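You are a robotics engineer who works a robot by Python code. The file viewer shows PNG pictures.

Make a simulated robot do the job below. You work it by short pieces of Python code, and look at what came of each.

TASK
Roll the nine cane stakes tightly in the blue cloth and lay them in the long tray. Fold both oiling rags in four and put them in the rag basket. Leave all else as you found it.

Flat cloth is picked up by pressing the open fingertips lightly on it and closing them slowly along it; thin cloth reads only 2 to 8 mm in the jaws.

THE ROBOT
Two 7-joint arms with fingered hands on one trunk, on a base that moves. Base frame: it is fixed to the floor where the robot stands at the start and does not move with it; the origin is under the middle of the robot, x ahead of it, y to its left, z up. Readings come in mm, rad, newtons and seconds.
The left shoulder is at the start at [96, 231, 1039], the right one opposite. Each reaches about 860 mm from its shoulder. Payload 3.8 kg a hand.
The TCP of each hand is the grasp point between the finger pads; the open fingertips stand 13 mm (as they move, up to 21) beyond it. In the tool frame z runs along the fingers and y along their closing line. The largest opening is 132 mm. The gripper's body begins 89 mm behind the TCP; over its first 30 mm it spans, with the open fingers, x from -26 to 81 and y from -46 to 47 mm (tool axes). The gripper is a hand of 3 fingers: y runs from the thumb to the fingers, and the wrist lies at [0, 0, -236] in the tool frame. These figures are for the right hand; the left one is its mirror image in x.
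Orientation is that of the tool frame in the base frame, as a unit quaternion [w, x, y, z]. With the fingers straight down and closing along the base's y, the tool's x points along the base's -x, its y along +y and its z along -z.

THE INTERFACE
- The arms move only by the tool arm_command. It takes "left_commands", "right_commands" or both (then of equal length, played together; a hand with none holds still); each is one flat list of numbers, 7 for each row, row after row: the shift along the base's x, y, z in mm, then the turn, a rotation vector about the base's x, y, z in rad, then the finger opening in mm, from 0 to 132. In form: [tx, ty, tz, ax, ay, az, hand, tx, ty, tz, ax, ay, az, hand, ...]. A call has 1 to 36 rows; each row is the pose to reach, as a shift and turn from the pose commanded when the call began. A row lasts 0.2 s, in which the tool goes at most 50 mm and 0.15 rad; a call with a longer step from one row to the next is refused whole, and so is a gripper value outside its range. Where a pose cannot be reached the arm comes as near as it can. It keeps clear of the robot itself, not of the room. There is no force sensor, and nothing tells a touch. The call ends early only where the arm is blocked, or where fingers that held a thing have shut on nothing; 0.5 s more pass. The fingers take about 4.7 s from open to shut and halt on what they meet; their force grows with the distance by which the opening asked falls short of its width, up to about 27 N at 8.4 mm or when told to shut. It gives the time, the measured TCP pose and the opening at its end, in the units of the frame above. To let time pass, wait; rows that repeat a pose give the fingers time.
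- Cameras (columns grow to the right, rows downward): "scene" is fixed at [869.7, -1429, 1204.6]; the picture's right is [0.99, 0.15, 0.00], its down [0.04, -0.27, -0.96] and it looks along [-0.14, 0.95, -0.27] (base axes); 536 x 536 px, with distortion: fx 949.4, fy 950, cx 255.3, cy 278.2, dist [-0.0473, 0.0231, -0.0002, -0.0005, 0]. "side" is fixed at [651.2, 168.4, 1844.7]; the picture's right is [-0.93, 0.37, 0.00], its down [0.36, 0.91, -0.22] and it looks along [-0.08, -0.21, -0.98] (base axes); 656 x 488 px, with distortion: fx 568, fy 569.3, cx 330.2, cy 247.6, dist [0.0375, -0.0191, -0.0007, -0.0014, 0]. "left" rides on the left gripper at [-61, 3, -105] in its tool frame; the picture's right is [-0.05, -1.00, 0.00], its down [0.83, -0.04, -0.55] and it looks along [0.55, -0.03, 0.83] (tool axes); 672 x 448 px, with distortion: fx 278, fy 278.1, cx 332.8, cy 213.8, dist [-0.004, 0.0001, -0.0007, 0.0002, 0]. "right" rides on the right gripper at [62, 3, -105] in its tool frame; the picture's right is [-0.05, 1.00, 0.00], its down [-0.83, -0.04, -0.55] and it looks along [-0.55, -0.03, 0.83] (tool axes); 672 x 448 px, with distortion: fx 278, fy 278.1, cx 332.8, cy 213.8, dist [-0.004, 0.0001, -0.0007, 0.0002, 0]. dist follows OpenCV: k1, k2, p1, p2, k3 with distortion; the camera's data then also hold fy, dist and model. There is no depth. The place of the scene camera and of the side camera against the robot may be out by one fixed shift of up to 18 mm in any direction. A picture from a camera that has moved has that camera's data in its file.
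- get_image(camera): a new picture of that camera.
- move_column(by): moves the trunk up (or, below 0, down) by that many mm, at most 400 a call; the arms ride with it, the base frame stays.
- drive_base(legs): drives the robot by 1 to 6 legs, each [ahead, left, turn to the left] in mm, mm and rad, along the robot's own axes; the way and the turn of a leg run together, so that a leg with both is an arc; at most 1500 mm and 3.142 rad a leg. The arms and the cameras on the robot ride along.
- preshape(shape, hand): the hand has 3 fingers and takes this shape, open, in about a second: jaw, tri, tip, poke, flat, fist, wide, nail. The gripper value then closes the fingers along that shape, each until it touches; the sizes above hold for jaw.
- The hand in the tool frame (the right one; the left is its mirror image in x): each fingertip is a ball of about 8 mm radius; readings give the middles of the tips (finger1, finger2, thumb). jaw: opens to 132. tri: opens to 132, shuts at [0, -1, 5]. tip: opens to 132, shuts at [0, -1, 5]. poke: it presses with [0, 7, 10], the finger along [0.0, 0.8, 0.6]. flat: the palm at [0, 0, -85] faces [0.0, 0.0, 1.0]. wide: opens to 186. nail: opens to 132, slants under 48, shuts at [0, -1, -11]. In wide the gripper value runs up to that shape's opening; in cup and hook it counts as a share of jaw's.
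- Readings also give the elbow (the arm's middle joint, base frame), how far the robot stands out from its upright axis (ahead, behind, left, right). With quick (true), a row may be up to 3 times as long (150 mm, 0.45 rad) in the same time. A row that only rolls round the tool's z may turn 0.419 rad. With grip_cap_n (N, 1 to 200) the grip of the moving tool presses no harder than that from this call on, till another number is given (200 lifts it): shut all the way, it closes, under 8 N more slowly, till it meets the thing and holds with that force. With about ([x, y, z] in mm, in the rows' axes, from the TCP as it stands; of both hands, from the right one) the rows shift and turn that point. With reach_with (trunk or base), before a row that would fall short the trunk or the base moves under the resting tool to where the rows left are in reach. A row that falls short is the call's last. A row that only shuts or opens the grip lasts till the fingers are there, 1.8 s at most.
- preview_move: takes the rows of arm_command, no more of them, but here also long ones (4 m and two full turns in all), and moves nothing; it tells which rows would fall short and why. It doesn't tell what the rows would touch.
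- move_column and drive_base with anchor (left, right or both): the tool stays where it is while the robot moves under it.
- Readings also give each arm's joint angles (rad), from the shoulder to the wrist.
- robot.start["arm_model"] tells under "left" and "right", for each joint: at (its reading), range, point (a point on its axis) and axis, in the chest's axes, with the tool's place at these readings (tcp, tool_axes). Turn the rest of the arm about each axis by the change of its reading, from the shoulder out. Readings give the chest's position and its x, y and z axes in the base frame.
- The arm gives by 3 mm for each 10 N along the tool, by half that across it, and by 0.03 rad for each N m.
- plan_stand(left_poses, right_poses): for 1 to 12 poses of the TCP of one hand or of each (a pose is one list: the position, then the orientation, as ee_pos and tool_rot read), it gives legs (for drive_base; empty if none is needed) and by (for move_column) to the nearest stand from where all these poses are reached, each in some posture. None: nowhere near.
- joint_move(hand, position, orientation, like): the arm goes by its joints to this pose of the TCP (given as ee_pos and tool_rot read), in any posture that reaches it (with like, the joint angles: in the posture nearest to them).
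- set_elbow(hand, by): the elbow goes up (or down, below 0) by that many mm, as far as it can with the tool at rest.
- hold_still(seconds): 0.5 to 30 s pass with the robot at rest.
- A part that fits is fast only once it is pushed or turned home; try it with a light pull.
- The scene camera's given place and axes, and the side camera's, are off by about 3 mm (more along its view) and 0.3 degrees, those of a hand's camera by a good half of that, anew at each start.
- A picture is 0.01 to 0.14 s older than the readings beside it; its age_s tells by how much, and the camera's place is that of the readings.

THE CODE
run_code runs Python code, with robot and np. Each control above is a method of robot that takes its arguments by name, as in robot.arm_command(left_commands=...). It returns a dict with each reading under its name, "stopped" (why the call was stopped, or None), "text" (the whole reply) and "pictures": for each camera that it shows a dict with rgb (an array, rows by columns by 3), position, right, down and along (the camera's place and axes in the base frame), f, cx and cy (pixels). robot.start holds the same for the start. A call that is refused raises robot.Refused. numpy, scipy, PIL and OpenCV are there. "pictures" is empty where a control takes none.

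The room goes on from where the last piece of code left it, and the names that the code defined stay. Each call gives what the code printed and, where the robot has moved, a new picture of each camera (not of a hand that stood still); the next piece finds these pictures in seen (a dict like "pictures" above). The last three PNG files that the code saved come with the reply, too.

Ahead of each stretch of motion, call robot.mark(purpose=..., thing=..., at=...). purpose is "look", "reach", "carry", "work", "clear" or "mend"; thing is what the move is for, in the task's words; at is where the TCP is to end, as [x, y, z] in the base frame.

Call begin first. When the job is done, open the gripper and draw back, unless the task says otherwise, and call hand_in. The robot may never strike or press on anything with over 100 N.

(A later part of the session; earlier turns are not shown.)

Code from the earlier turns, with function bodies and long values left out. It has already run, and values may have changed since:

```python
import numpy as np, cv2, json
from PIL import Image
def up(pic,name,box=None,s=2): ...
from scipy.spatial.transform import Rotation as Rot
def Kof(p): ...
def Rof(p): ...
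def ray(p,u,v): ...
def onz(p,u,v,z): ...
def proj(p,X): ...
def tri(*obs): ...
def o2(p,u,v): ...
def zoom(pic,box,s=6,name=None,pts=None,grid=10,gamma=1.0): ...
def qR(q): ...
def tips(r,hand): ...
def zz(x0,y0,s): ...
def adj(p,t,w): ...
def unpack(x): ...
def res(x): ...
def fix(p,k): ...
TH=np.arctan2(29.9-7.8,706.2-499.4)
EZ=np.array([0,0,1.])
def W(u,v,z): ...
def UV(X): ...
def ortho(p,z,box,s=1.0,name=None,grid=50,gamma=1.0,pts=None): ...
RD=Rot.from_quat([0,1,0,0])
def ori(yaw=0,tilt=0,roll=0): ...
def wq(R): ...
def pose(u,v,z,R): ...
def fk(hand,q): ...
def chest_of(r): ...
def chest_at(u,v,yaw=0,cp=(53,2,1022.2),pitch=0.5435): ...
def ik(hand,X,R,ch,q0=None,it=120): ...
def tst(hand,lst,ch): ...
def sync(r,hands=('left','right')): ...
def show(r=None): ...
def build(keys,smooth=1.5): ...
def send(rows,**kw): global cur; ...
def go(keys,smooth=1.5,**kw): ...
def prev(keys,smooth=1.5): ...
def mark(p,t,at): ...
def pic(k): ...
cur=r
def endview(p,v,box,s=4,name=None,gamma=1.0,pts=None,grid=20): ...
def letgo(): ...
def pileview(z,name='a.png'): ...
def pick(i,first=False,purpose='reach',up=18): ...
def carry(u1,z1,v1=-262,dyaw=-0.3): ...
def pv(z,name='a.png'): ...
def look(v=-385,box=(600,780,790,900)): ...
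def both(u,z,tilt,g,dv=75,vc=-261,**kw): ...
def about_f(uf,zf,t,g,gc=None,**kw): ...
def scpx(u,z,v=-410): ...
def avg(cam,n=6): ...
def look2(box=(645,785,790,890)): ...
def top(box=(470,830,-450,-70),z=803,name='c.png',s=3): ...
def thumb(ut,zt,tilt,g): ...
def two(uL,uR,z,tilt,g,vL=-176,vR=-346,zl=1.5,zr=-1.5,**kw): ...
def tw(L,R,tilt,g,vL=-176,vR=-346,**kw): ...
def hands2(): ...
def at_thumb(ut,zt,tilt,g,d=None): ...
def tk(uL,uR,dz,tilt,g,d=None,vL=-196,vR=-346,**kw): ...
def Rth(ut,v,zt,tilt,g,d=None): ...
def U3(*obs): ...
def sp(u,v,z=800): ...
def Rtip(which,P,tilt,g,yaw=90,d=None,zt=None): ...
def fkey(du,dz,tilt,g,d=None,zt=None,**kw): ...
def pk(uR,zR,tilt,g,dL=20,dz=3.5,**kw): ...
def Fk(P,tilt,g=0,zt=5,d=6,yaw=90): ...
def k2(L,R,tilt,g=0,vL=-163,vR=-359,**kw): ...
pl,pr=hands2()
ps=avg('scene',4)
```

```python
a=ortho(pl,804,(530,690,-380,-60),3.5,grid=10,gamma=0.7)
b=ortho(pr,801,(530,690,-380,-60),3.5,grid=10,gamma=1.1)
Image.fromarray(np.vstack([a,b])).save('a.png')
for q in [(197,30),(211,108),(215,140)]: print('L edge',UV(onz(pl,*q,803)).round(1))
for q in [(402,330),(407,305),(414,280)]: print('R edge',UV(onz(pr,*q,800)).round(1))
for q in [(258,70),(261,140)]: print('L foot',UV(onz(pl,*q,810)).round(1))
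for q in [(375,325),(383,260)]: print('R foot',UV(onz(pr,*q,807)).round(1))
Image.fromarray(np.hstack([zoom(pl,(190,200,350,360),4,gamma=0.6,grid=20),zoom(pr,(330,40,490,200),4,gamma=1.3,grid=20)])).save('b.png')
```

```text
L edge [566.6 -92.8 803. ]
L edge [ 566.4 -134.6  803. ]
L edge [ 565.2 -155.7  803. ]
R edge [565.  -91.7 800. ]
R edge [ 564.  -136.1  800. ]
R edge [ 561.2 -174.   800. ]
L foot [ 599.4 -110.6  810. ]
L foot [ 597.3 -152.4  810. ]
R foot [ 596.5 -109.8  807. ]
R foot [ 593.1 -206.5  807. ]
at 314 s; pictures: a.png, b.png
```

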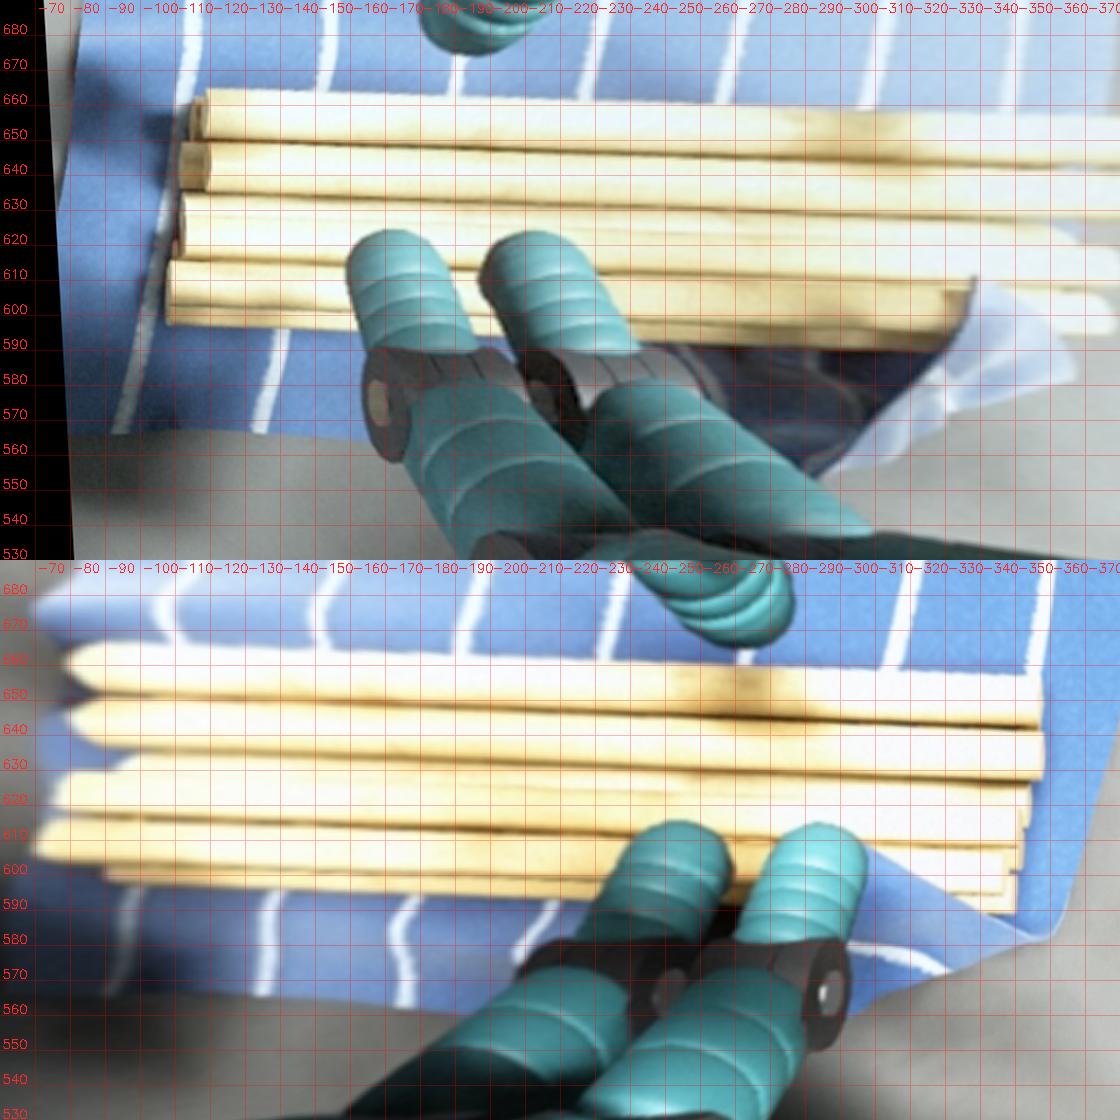

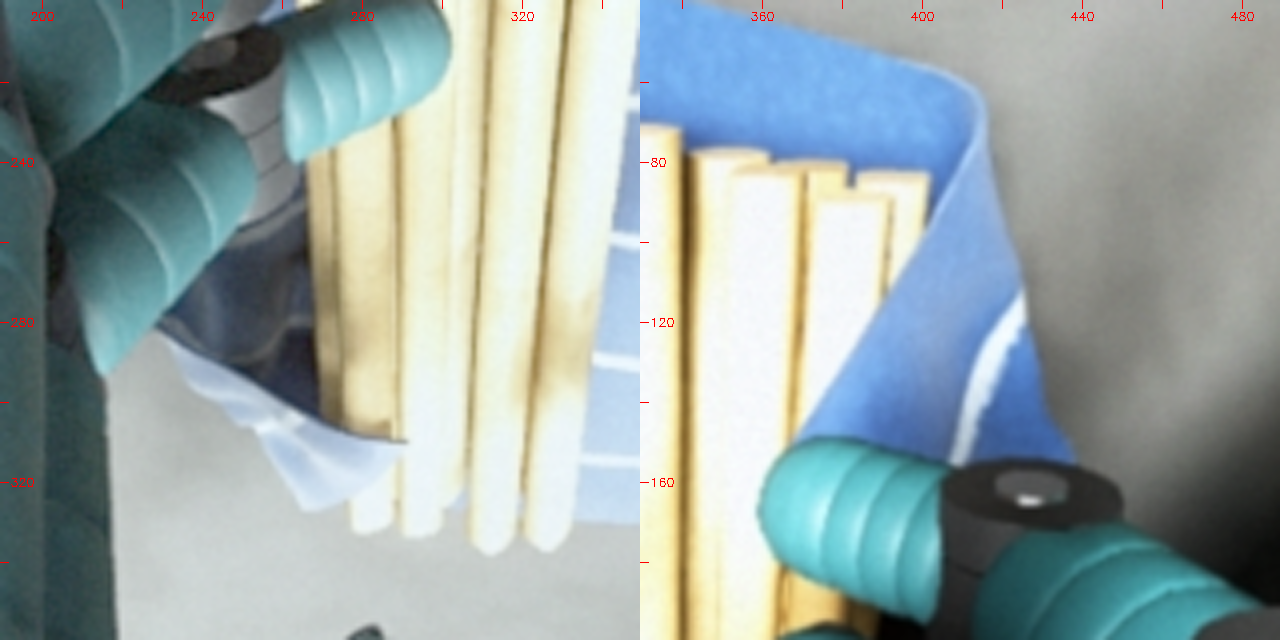

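```python
def scp(u,z,v=-368):
    q=proj(ps,W(u,v,z)[None])[0];return (ps,q[0],q[1])
print('tip',U3((pl,291,309),scp(617.5,841)))
print('stripe7 end',U3((pl,262,302),scp(596,848)),U3((pl,262,302),(pr,408,165)))
print('fold start',U3((pl,230,282),scp(564,833)))
print('side fold',U3((pl,266,326),(pr,413,62)))
ps=avg('scene',6)
endview(ps,-305,(540,640,785,850),12,'a.png',grid=10,gamma=1.6)
ortho(avg('side',4),815,(540,640,-380,-260),8,'c.png',grid=10,gamma=0.8)
```

```text
tip (array([ 612.7, -311.1,  823.6]), [0.1, 0.1])
stripe7 end (array([ 588. , -296. ,  826.6]), [0.7, 0.7]) (array([ 584.6, -304.1,  820.4]), [1.2, 1.2])
fold start (array([ 554.9, -289.9,  808.2]), [1.1, 1.1])
side fold (array([ 583.7, -361.7,  806.1]), [0.7, 0.7])
at 314 s; pictures: a.png, c.png
```

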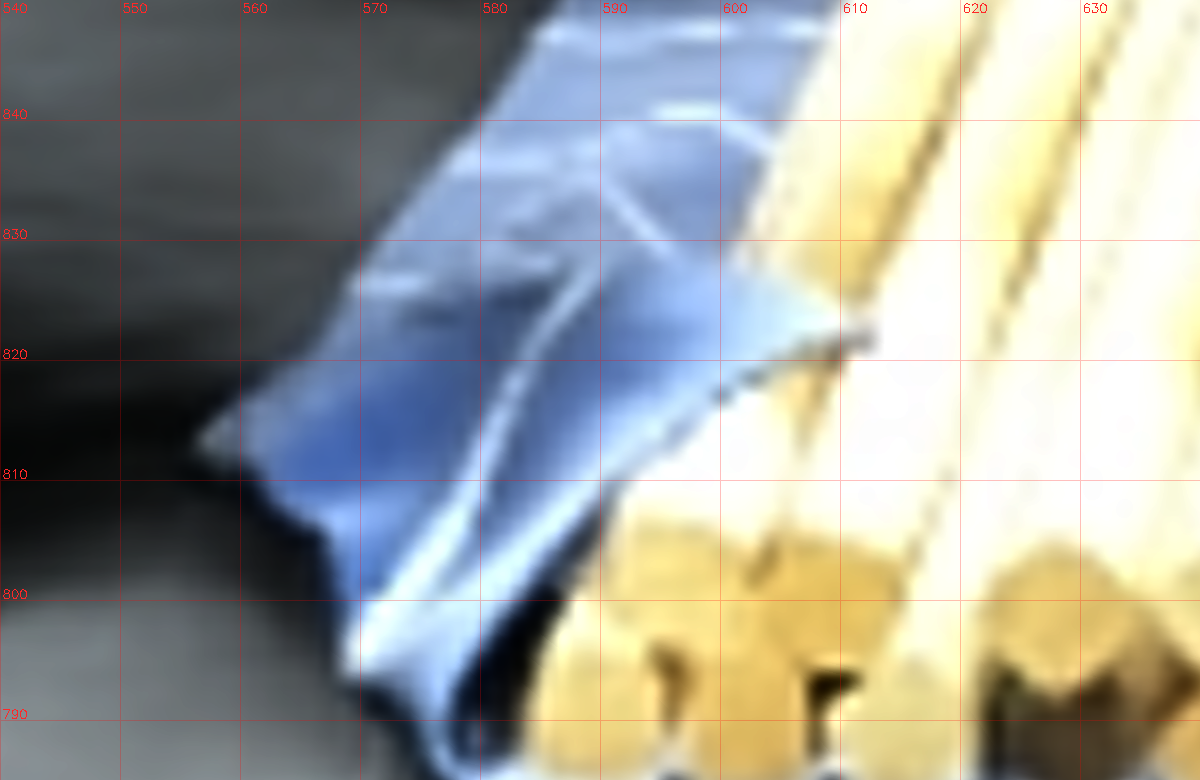

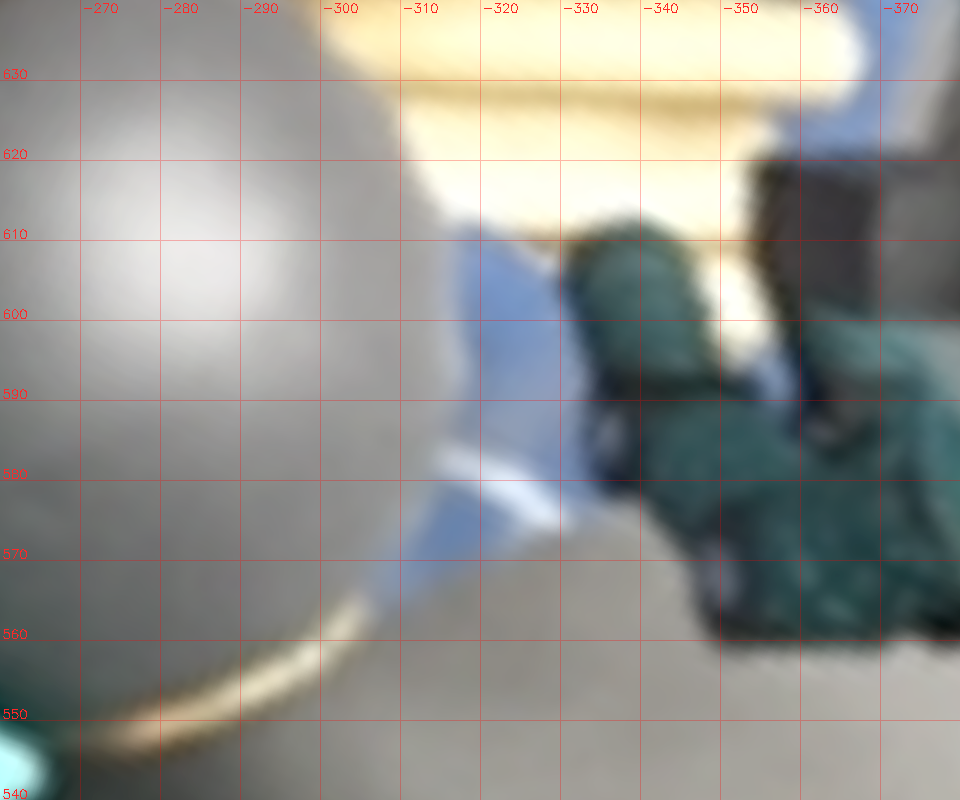

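```python
mark('reach','blue cloth',(580,-210,818))
PL=np.array([569.5,-152,808.]);PR=np.array([560.,-267,804.6]);yw=87
r=go([fkey(-6,45,-18,12,v=30),fkey(0,14,-20,12,v=14),fkey(0,0,-20,12,v=7),fkey(0,0,-20,12,n=0.7)])
for h in('left','right'): print(np.array([UV(t) for t in tips(cur,h)]).round(1))
pl,pr=hands2()
```

```text
[[ 571.5 -140.8  808.8]
 [ 570.4 -164.3  809.3]
 [ 597.8 -154.8  820.6]]
[[ 560.4 -279.1  805.3]
 [ 561.8 -254.3  805.6]
 [ 587.3 -268.3  815.9]]
at 316 s; pictures: scene, right, left, side, b.png
```

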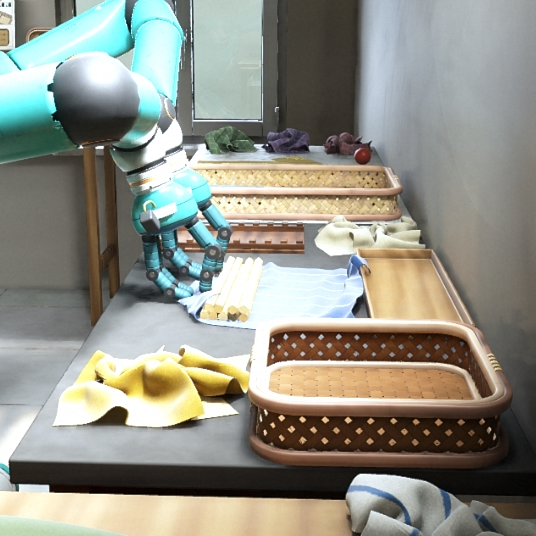

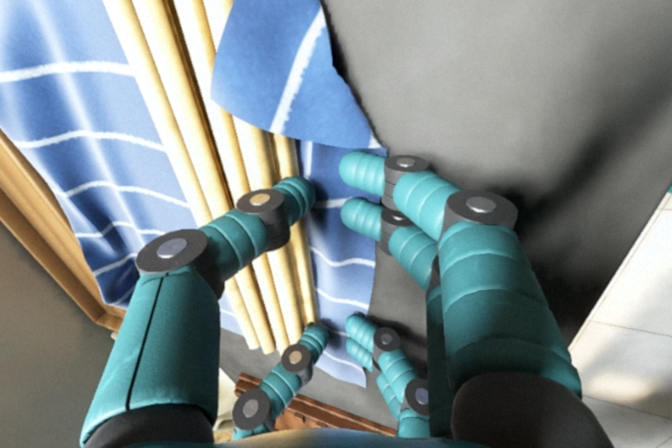

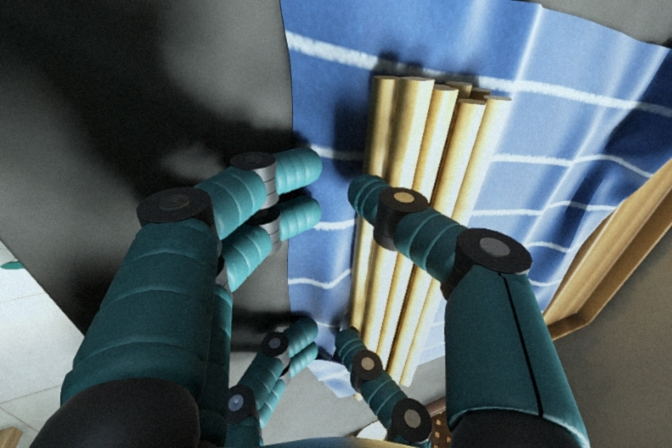

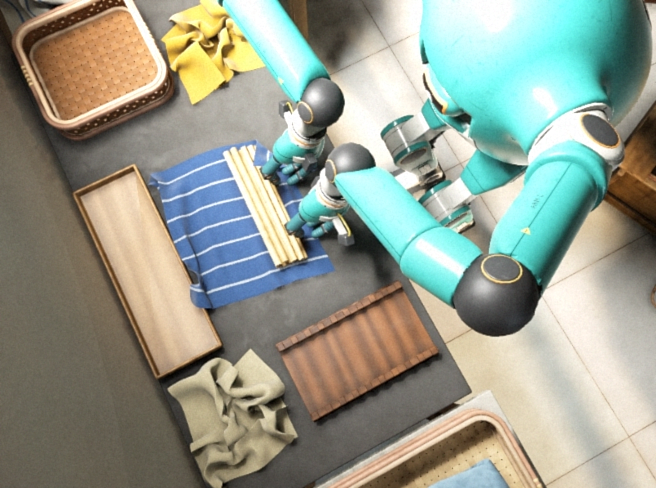

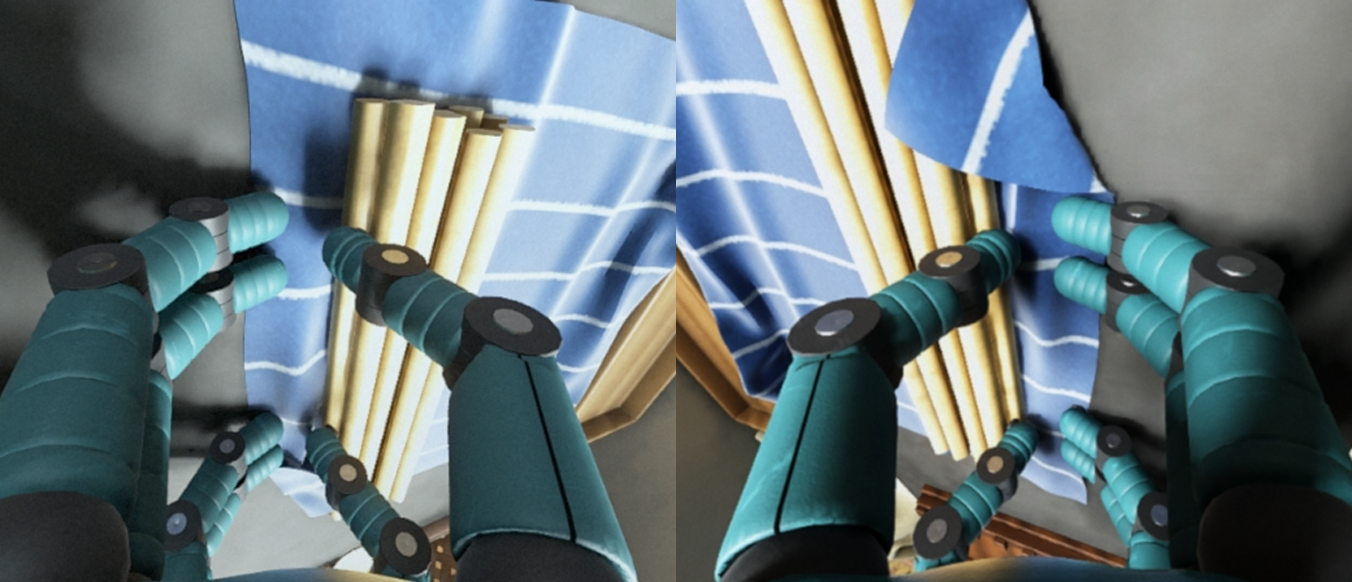

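```python
mark('work','blue cloth',(540,-208,812))
r=go([fkey(0,-1.5,-19,12,n=0.7),fkey(-14,-1.5,-12,19,n=2.2),fkey(-30,-1.2,-4,27,n=2.5),fkey(-46,-1,-3,20,n=2)],smooth=1.0)
for h in('left','right'): print(np.array([UV(t) for t in tips(cur,h)]).round(1))
pl,pr=hands2()
top((500,830,-430,-50),806,s=3)
ps=avg('scene',4);endview(ps,-358,(500,720,790,900),6,'a.png',grid=10,gamma=1.3)
```

```text
[[ 530.8 -139.6  809.4]
 [ 528.9 -162.6  810.3]
 [ 557.  -151.7  812.8]]
[[ 517.6 -275.8  806.2]
 [ 519.  -252.1  807.4]
 [ 550.  -265.6  808.9]]
at 318 s; pictures: scene, right, left, side, b.png, c.png, a.png
```

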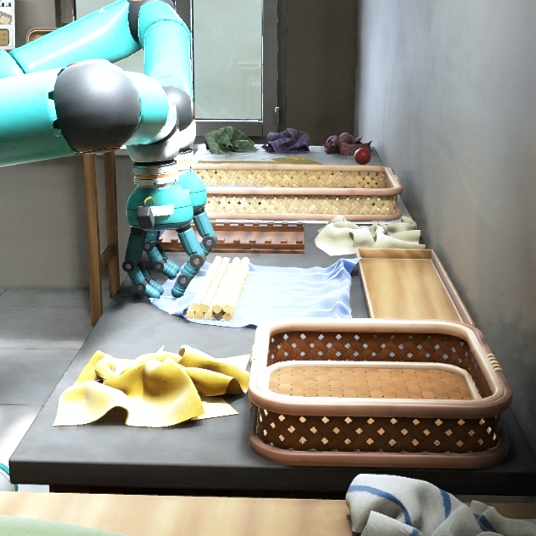

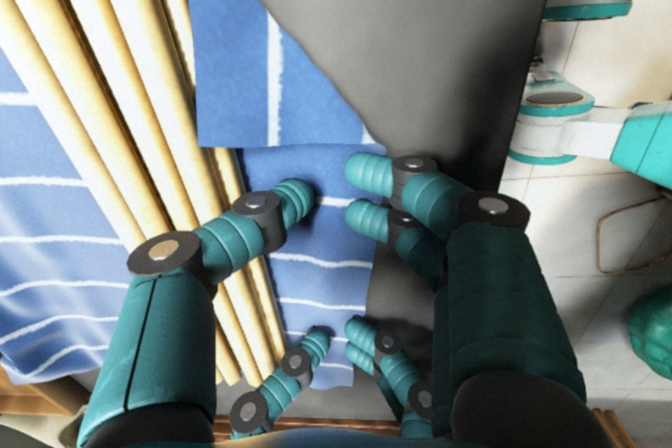

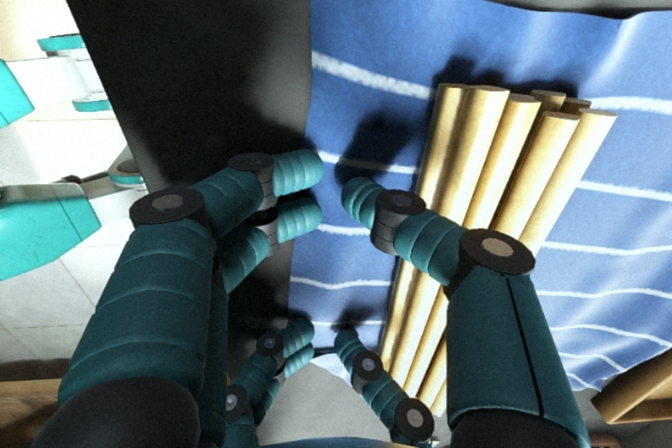

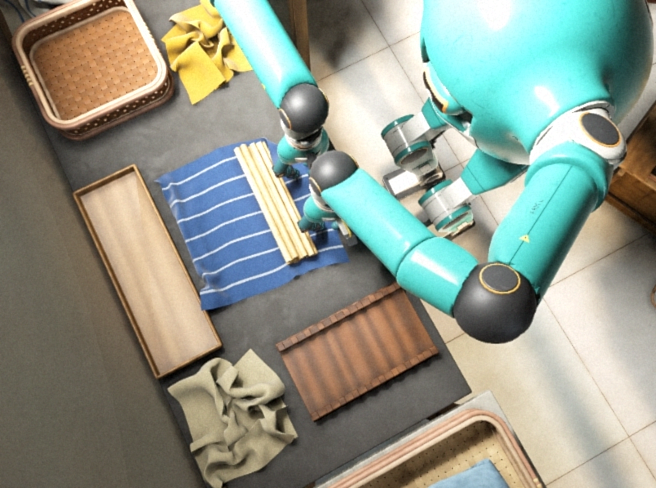

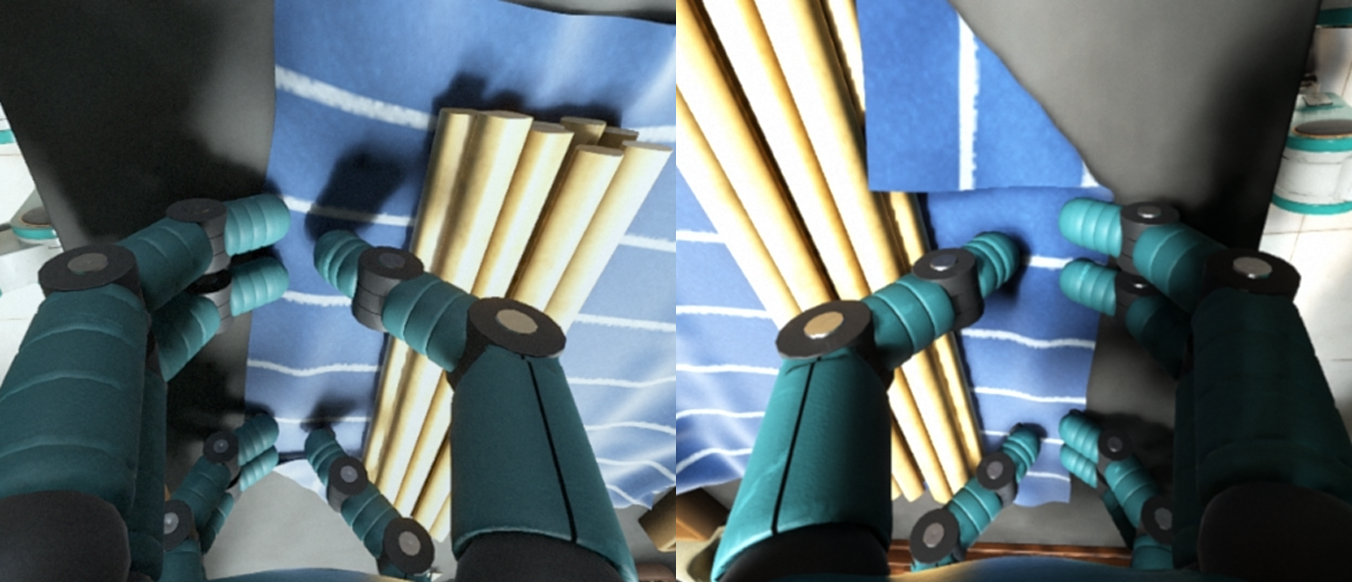

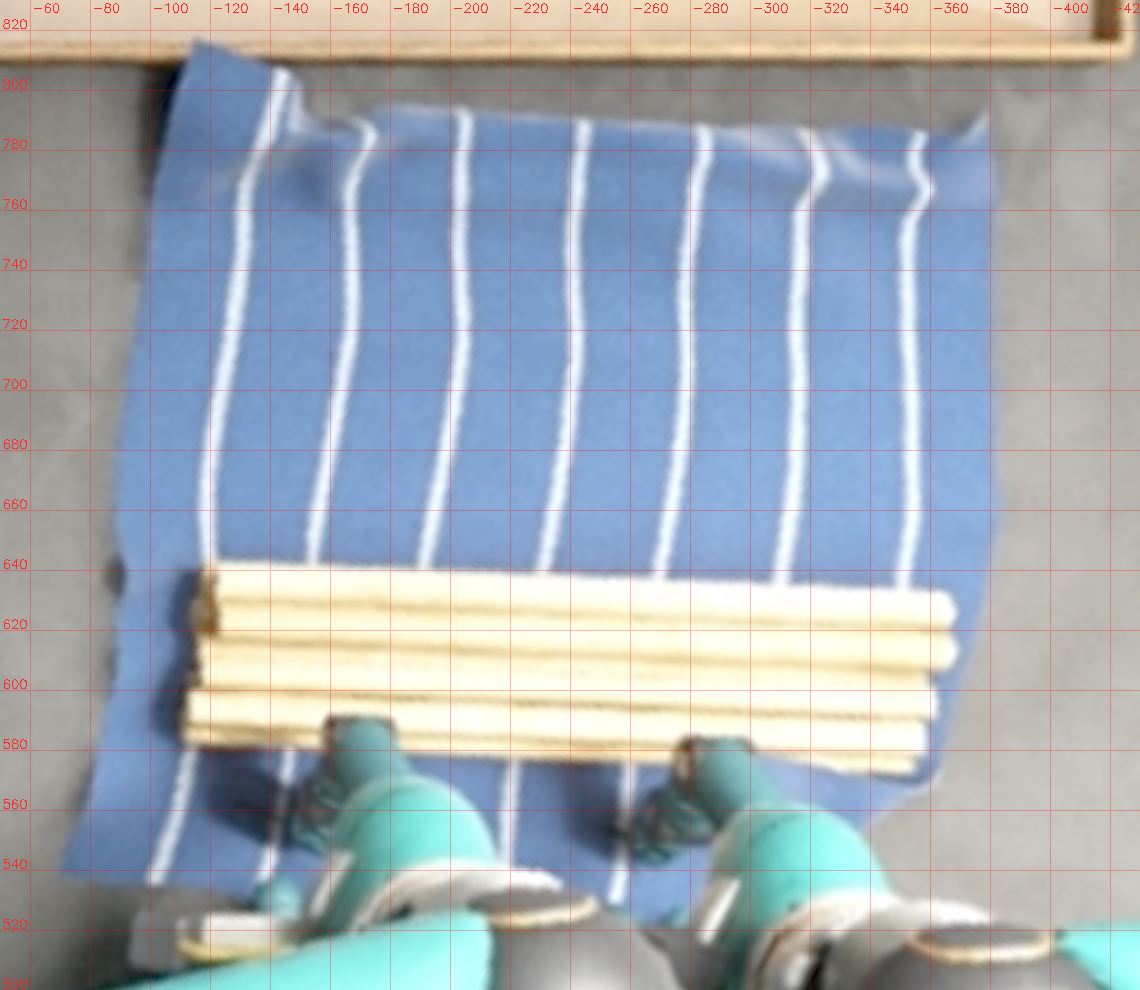

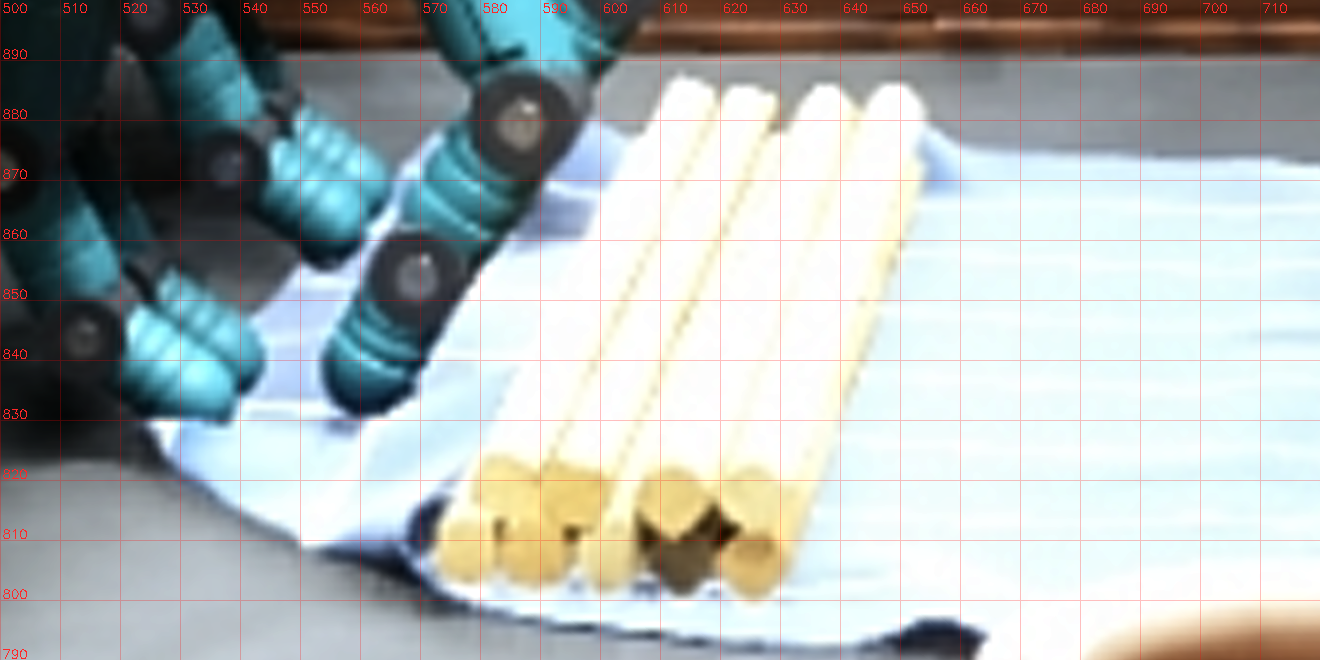

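```python
mark('work','blue cloth',(580,-212,880))
r=go([fkey(-34,-0.6,-2,18,n=2),fkey(-19,-0.5,-1,0,6.5,4.3,n=4),fkey(-19,-0.5,-1,0,6.5,4.3,n=2.5)],grip_cap_n=16)
print(cur['left_fingertips'],cur['right_fingertips'])
oy=ori(87,0)
def pk(uR,zR,tilt,g,dL=9,dz=3.5,**kw):
    v=-267-0.05*(uR-545)
    return dict(L=((uR+dL,v+115,zR+dz),ori(87,tilt),g),R=((uR,v,zR),ori(87,tilt),g),**kw)
r=go([pk(552,826,0,0,v=8),pk(560,848,0,0,v=8),pk(570,868,0,0,v=7)])
def ev(v=-358,box=(530,730,790,930),g=1.5):
    global ps
    ps=avg('scene',4);endview(ps,v,box,6,'a.png',grid=10,gamma=g)
show();pl,pr=hands2();ev()
```

```text
[[-12.1, 8.1, 6.5], [12.9, 6.0, 5.6], [-0.1, -7.7, 4.4]] [[12.2, 4.2, 2.4], [-11.5, 7.2, 2.5], [-0.5, -4.6, 1.1]]
left uvz [ 580.  -154.3  871.8] w 0.0 zax [-0.  0. -1.] yax [-1.    0.06  0.  ] tips [[-12.4, 7.5, 4.8], [11.4, 6.0, 4.7], [0.8, -6.5, 3.9]] q [ 2.55  1.04 -1.84  1.9  -1.15  1.26  1.18] elb [ 459.  108. 1186.]
right uvz [ 569.6 -267.9  867.4] w 0.0 zax [-0. -0. -1.] yax [-1.    0.05  0.  ] tips [[11.7, 2.5, 2.6], [-12.4, 3.5, 3.0], [0.3, -1.2, 1.1]] q [ 2.26  0.83 -1.41  1.8   1.8  -1.52 -1.64] elb [ 507. -560. 1113.]
t 323.4 stopped None
at 324 s; pictures: scene, right, left, side, b.png, a.png
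```

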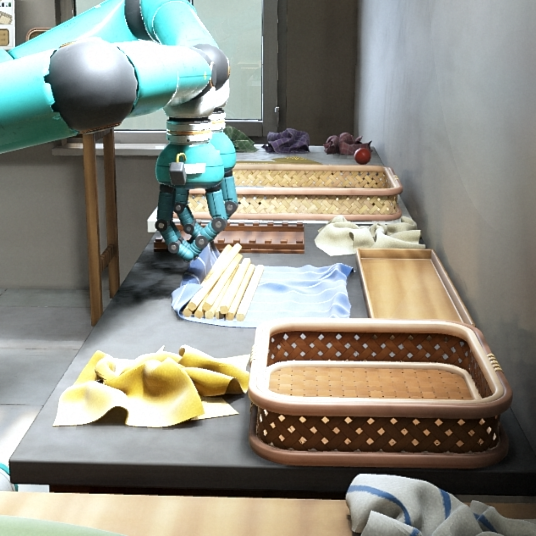

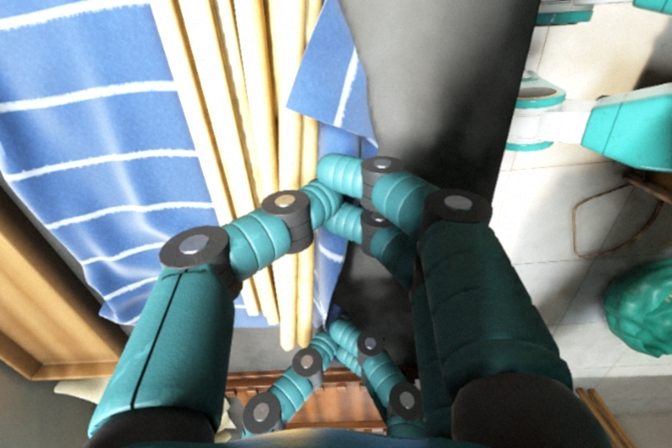

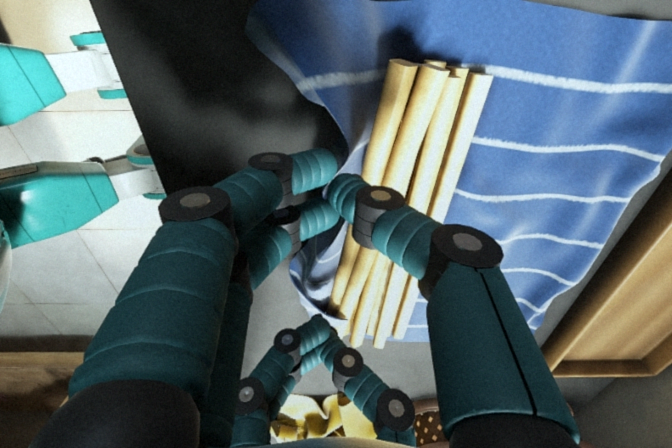

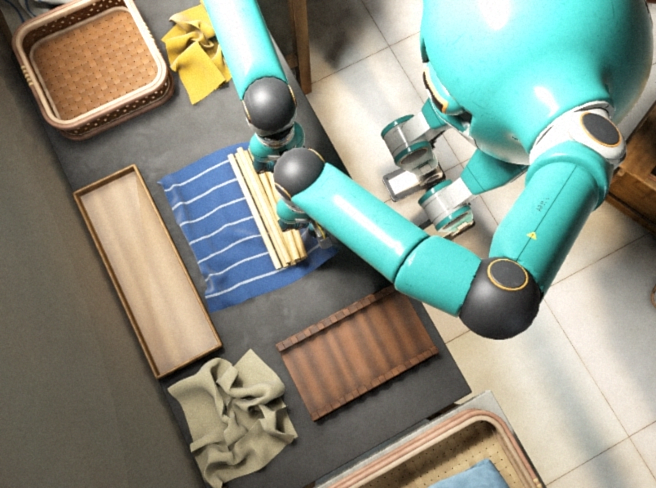

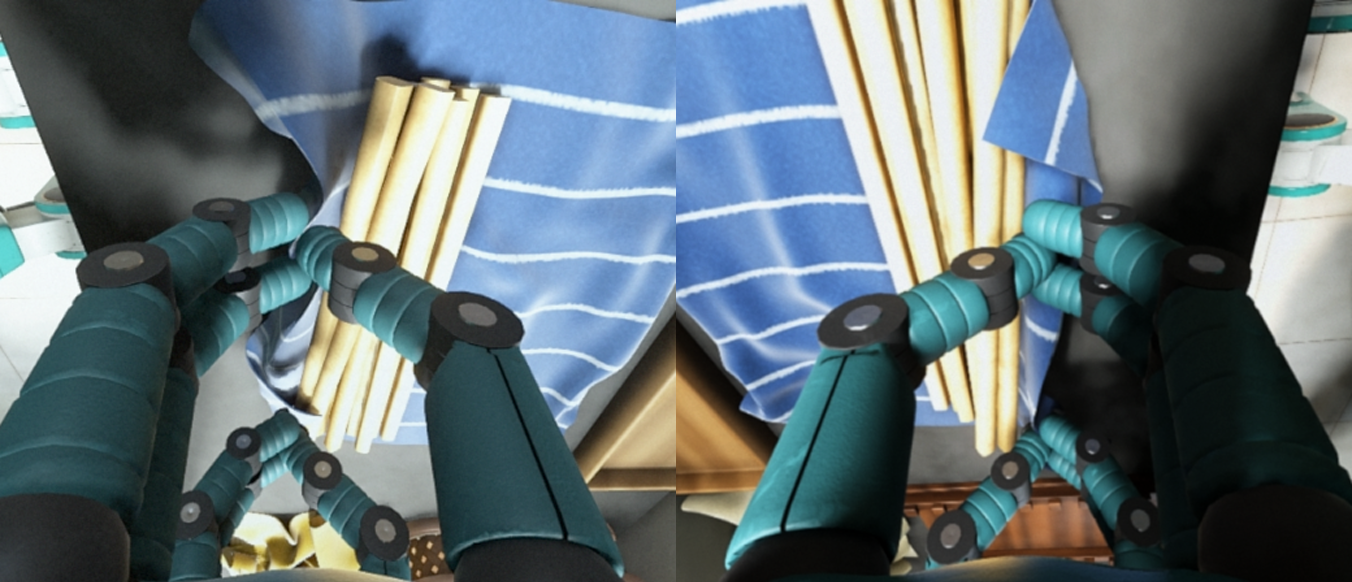

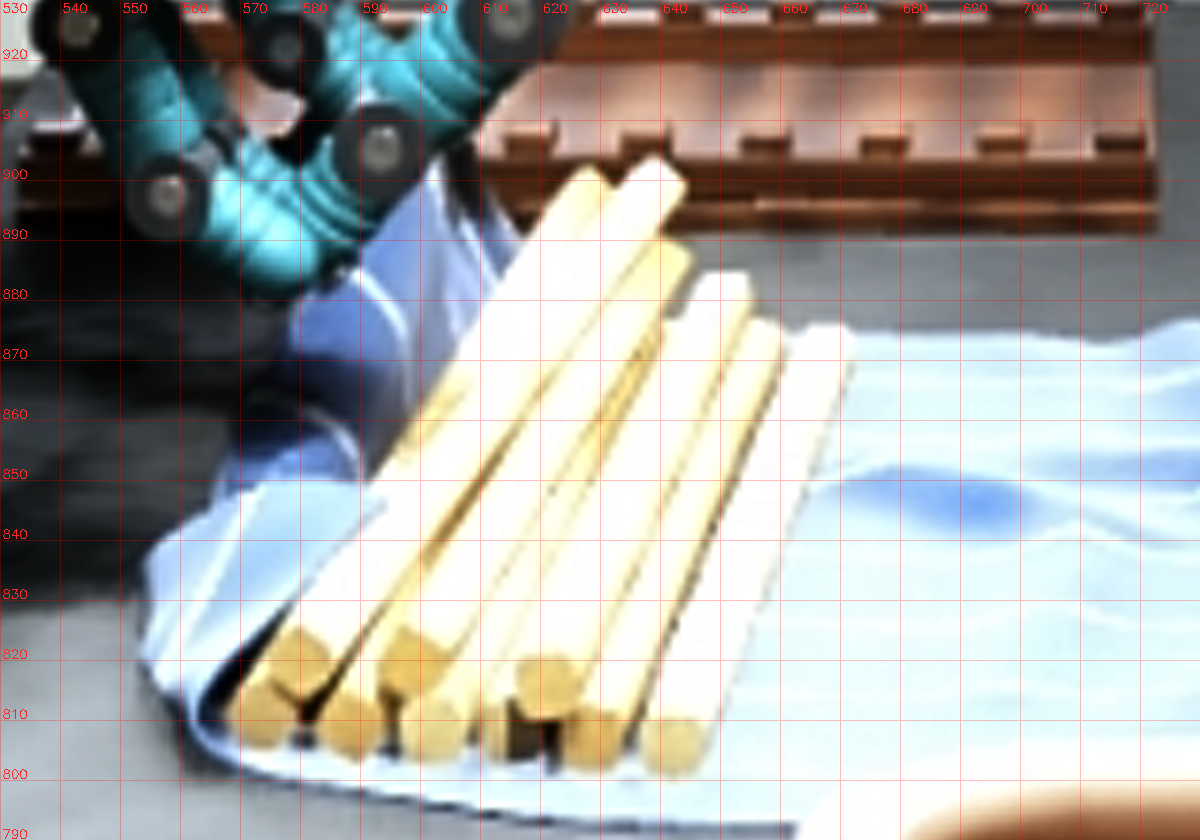

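```python
Image.fromarray(np.hstack([zoom(pl,(270,210,370,340),7,gamma=0.55,grid=10),zoom(pr,(290,210,390,340),7,gamma=0.8,grid=10)])).save('b.png')
endview(ps,-255,(530,630,780,890),10,'a.png',grid=10,gamma=0.9)
Image.fromarray(zoom(pr,(280,40,400,240),5,gamma=0.8,grid=10)).save('c.png')
```

```text
at 324 s; pictures: b.png, a.png, c.png
```

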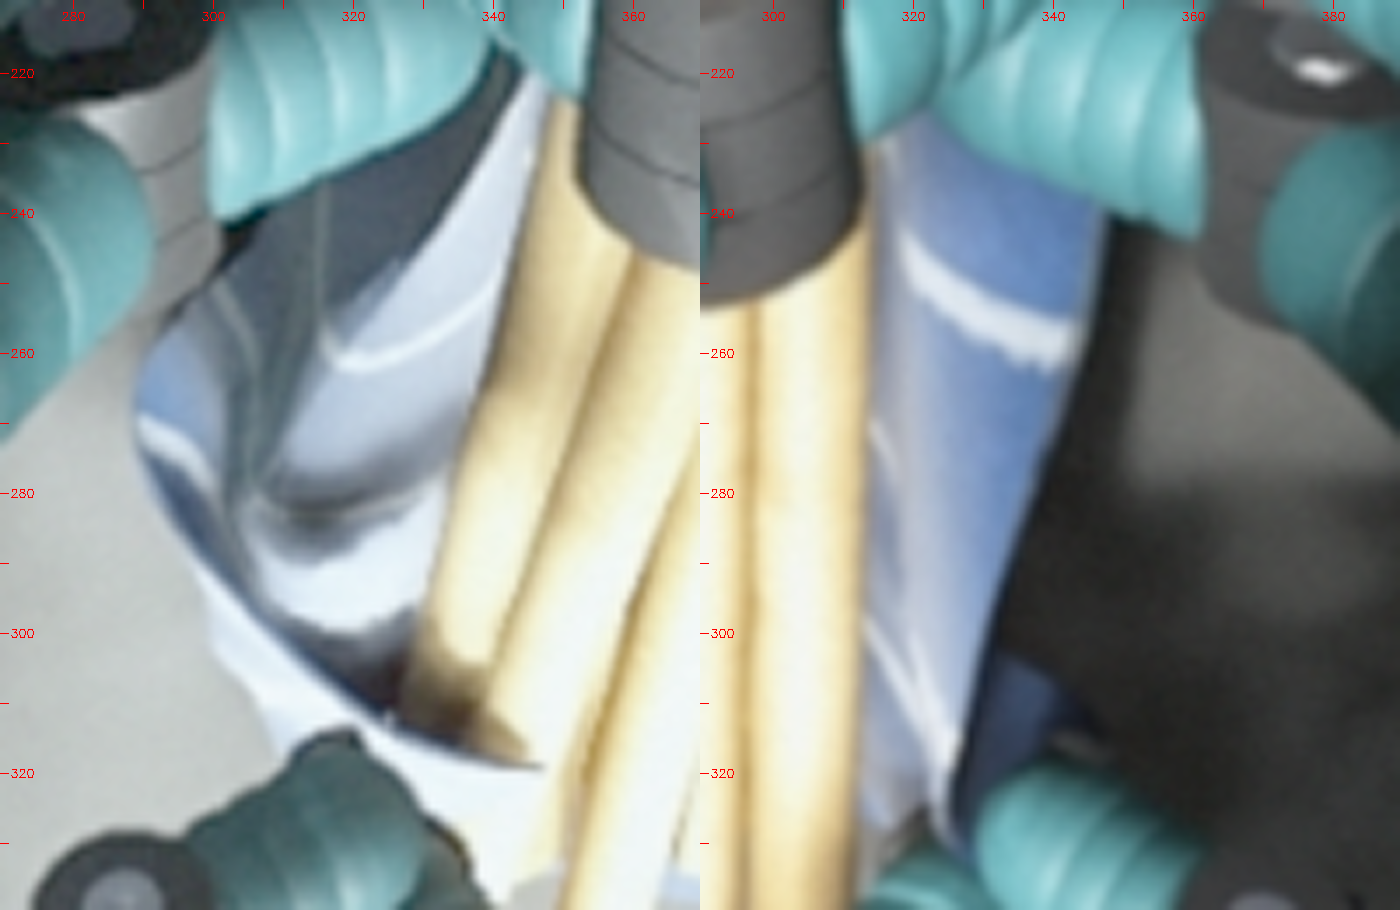

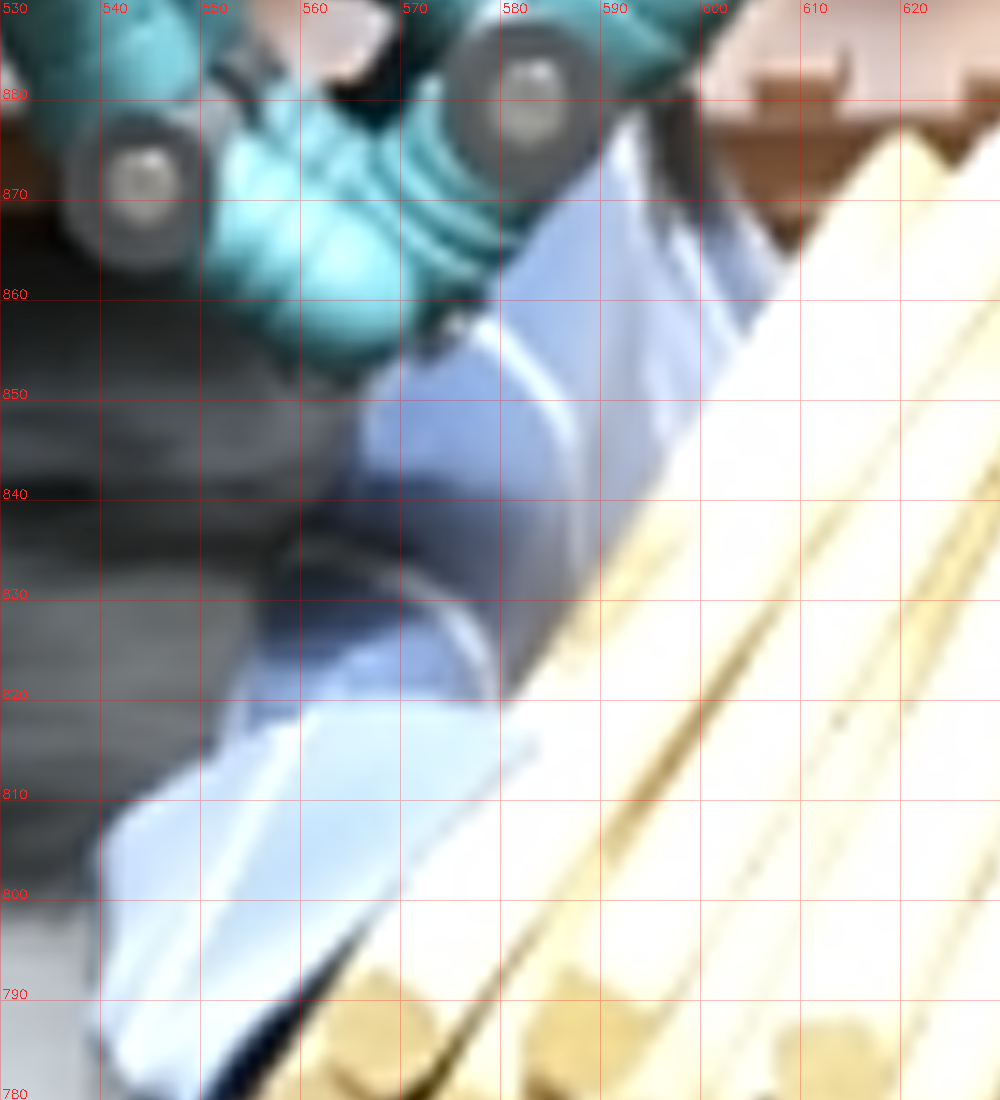

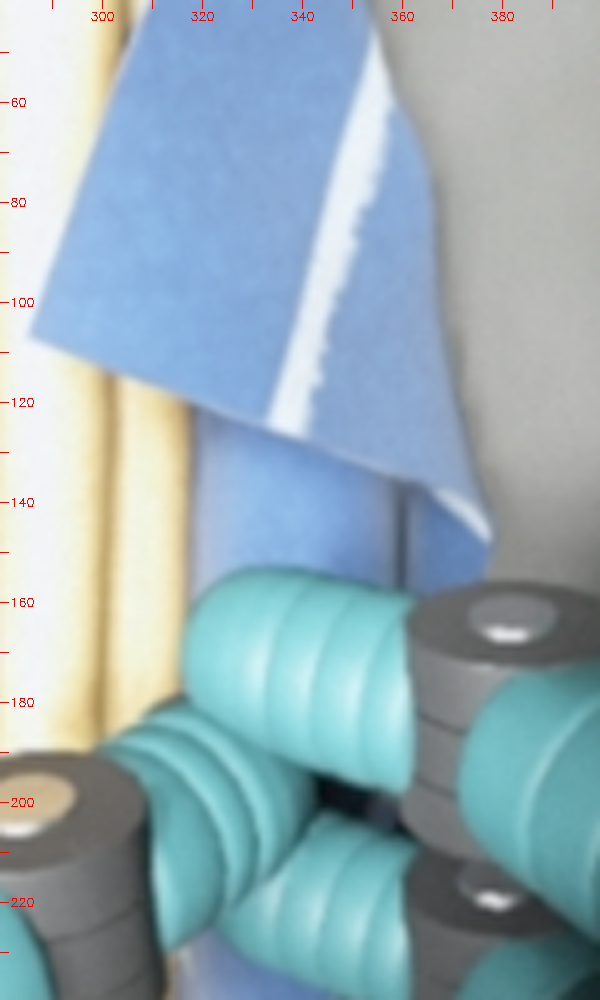

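```python
print('s5 end',U3((pl,299,251),scp(557,835,-255)))
print('s6 end',U3((pl,289,270),(pr,377,147)))
print('s4 end',U3((pr,342,259),scp(577,858,-255)))
print('s4 bend',U3((pr,318,244),scp(587,845,-255)),U3((pl,316,258),(pr,318,244)))
print('s5 bend',U3((pl,305,278),scp(577,826,-255)))
print('tip',U3((pl,347,319),(pr,285,107)))
print('s7 end',U3((pr,337,126),scp(560,819,-255)))
print(UV(onz(pr,313,260,828)),UV(onz(pr,317,140,822)))
```

```text
s5 end (array([ 553.7, -224.1,  826.1]), [0.6, 0.6])
s6 end (array([ 540.5, -264.1,  804.9]), [0.2, 0.2])
s4 end (array([ 569.9, -208.4,  845.1]), [2.1, 2.1])
s4 bend (array([ 582.9, -212.9,  833.4]), [0.1, 0.1]) (array([ 574.6, -218.4,  840.8]), [7.2, 7.2])
s5 bend (array([ 566.7, -249. ,  826. ]), [9.7, 9.7])
tip (array([ 589.5, -298.6,  828.4]), [0.9, 0.9])
s7 end (array([ 563.7, -286.5,  828.2]), [0.1, 0.1])
[ 589.22937628 -194.05306349  828.        ] [ 575.51166538 -278.13826867  822.        ]
at 324 s; pictures: none, as the robot has not moved
```

```python
def oriT(yaw,t):
    """yaw, then tilt in the closing plane: + = wrist leans to the thumb side (thumb lower)"""
    return Rot.from_rotvec(EZ*(TH+np.radians(yaw-90)))*Rot.from_euler('y',t,degrees=True)*Rot.from_euler('z',90,degrees=True)*RD
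def Ttip(which,P,yaw,t,g,d=None,zt=None):
    d=(g+17.5)/2 if d is None else d
    R=oriT(yaw,t)
    loc=np.array([0,d,5.0 if zt is None else zt]) if which=='f' else np.array([0,-d,4.0 if zt is None else zt])
    return (tuple(UV(W(*P)-R.apply(loc))),R,g)
mark('mend','blue cloth',(556,-296,828))
keys=[dict(R=Ttip('t',(570,-272,848),140,14,20),w=0.135),dict(R=Ttip('t',(570,-271,822),142,15,20),v=10),dict(R=Ttip('t',(562,-284,820),142,15,20),v=7)]
r=go(keys)
print(np.array([UV(t) for t in tips(cur,'right')]).round(1));show()
pl,pr=hands2();endview(avg('scene',4),-290,(520,630,780,890),9,'a.png',grid=10,gamma=0.9)
```

```text
[[ 548.9 -320.   827.3]
 [ 530.3 -304.6  827. ]
 [ 562.2 -284.6  818.7]]
left uvz [ 579.8 -154.3  871.3] w 0.0 zax [-0.  0. -1.] yax [-1.    0.06  0.  ] tips [[-12.4, 7.5, 4.8], [11.4, 6.0, 4.7], [0.8, -6.5, 3.9]] q [ 2.54  1.04 -1.84  1.9  -1.15  1.26  1.18] elb [ 459.  108. 1187.]
right uvz [ 551.3 -297.7  827.8] w 19.8 zax [-0.16 -0.21 -0.97] yax [-0.59 -0.76  0.26] tips [[11.8, 18.3, 5.5], [-12.3, 17.5, 5.5], [0.5, -18.8, 4.4]] q [ 2.16  0.74 -1.42  1.7   1.83 -1.71 -2.62] elb [ 518. -539. 1078.]
t 326.9 stopped None
at 327 s; pictures: scene, right, side, b.png, a.png
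```

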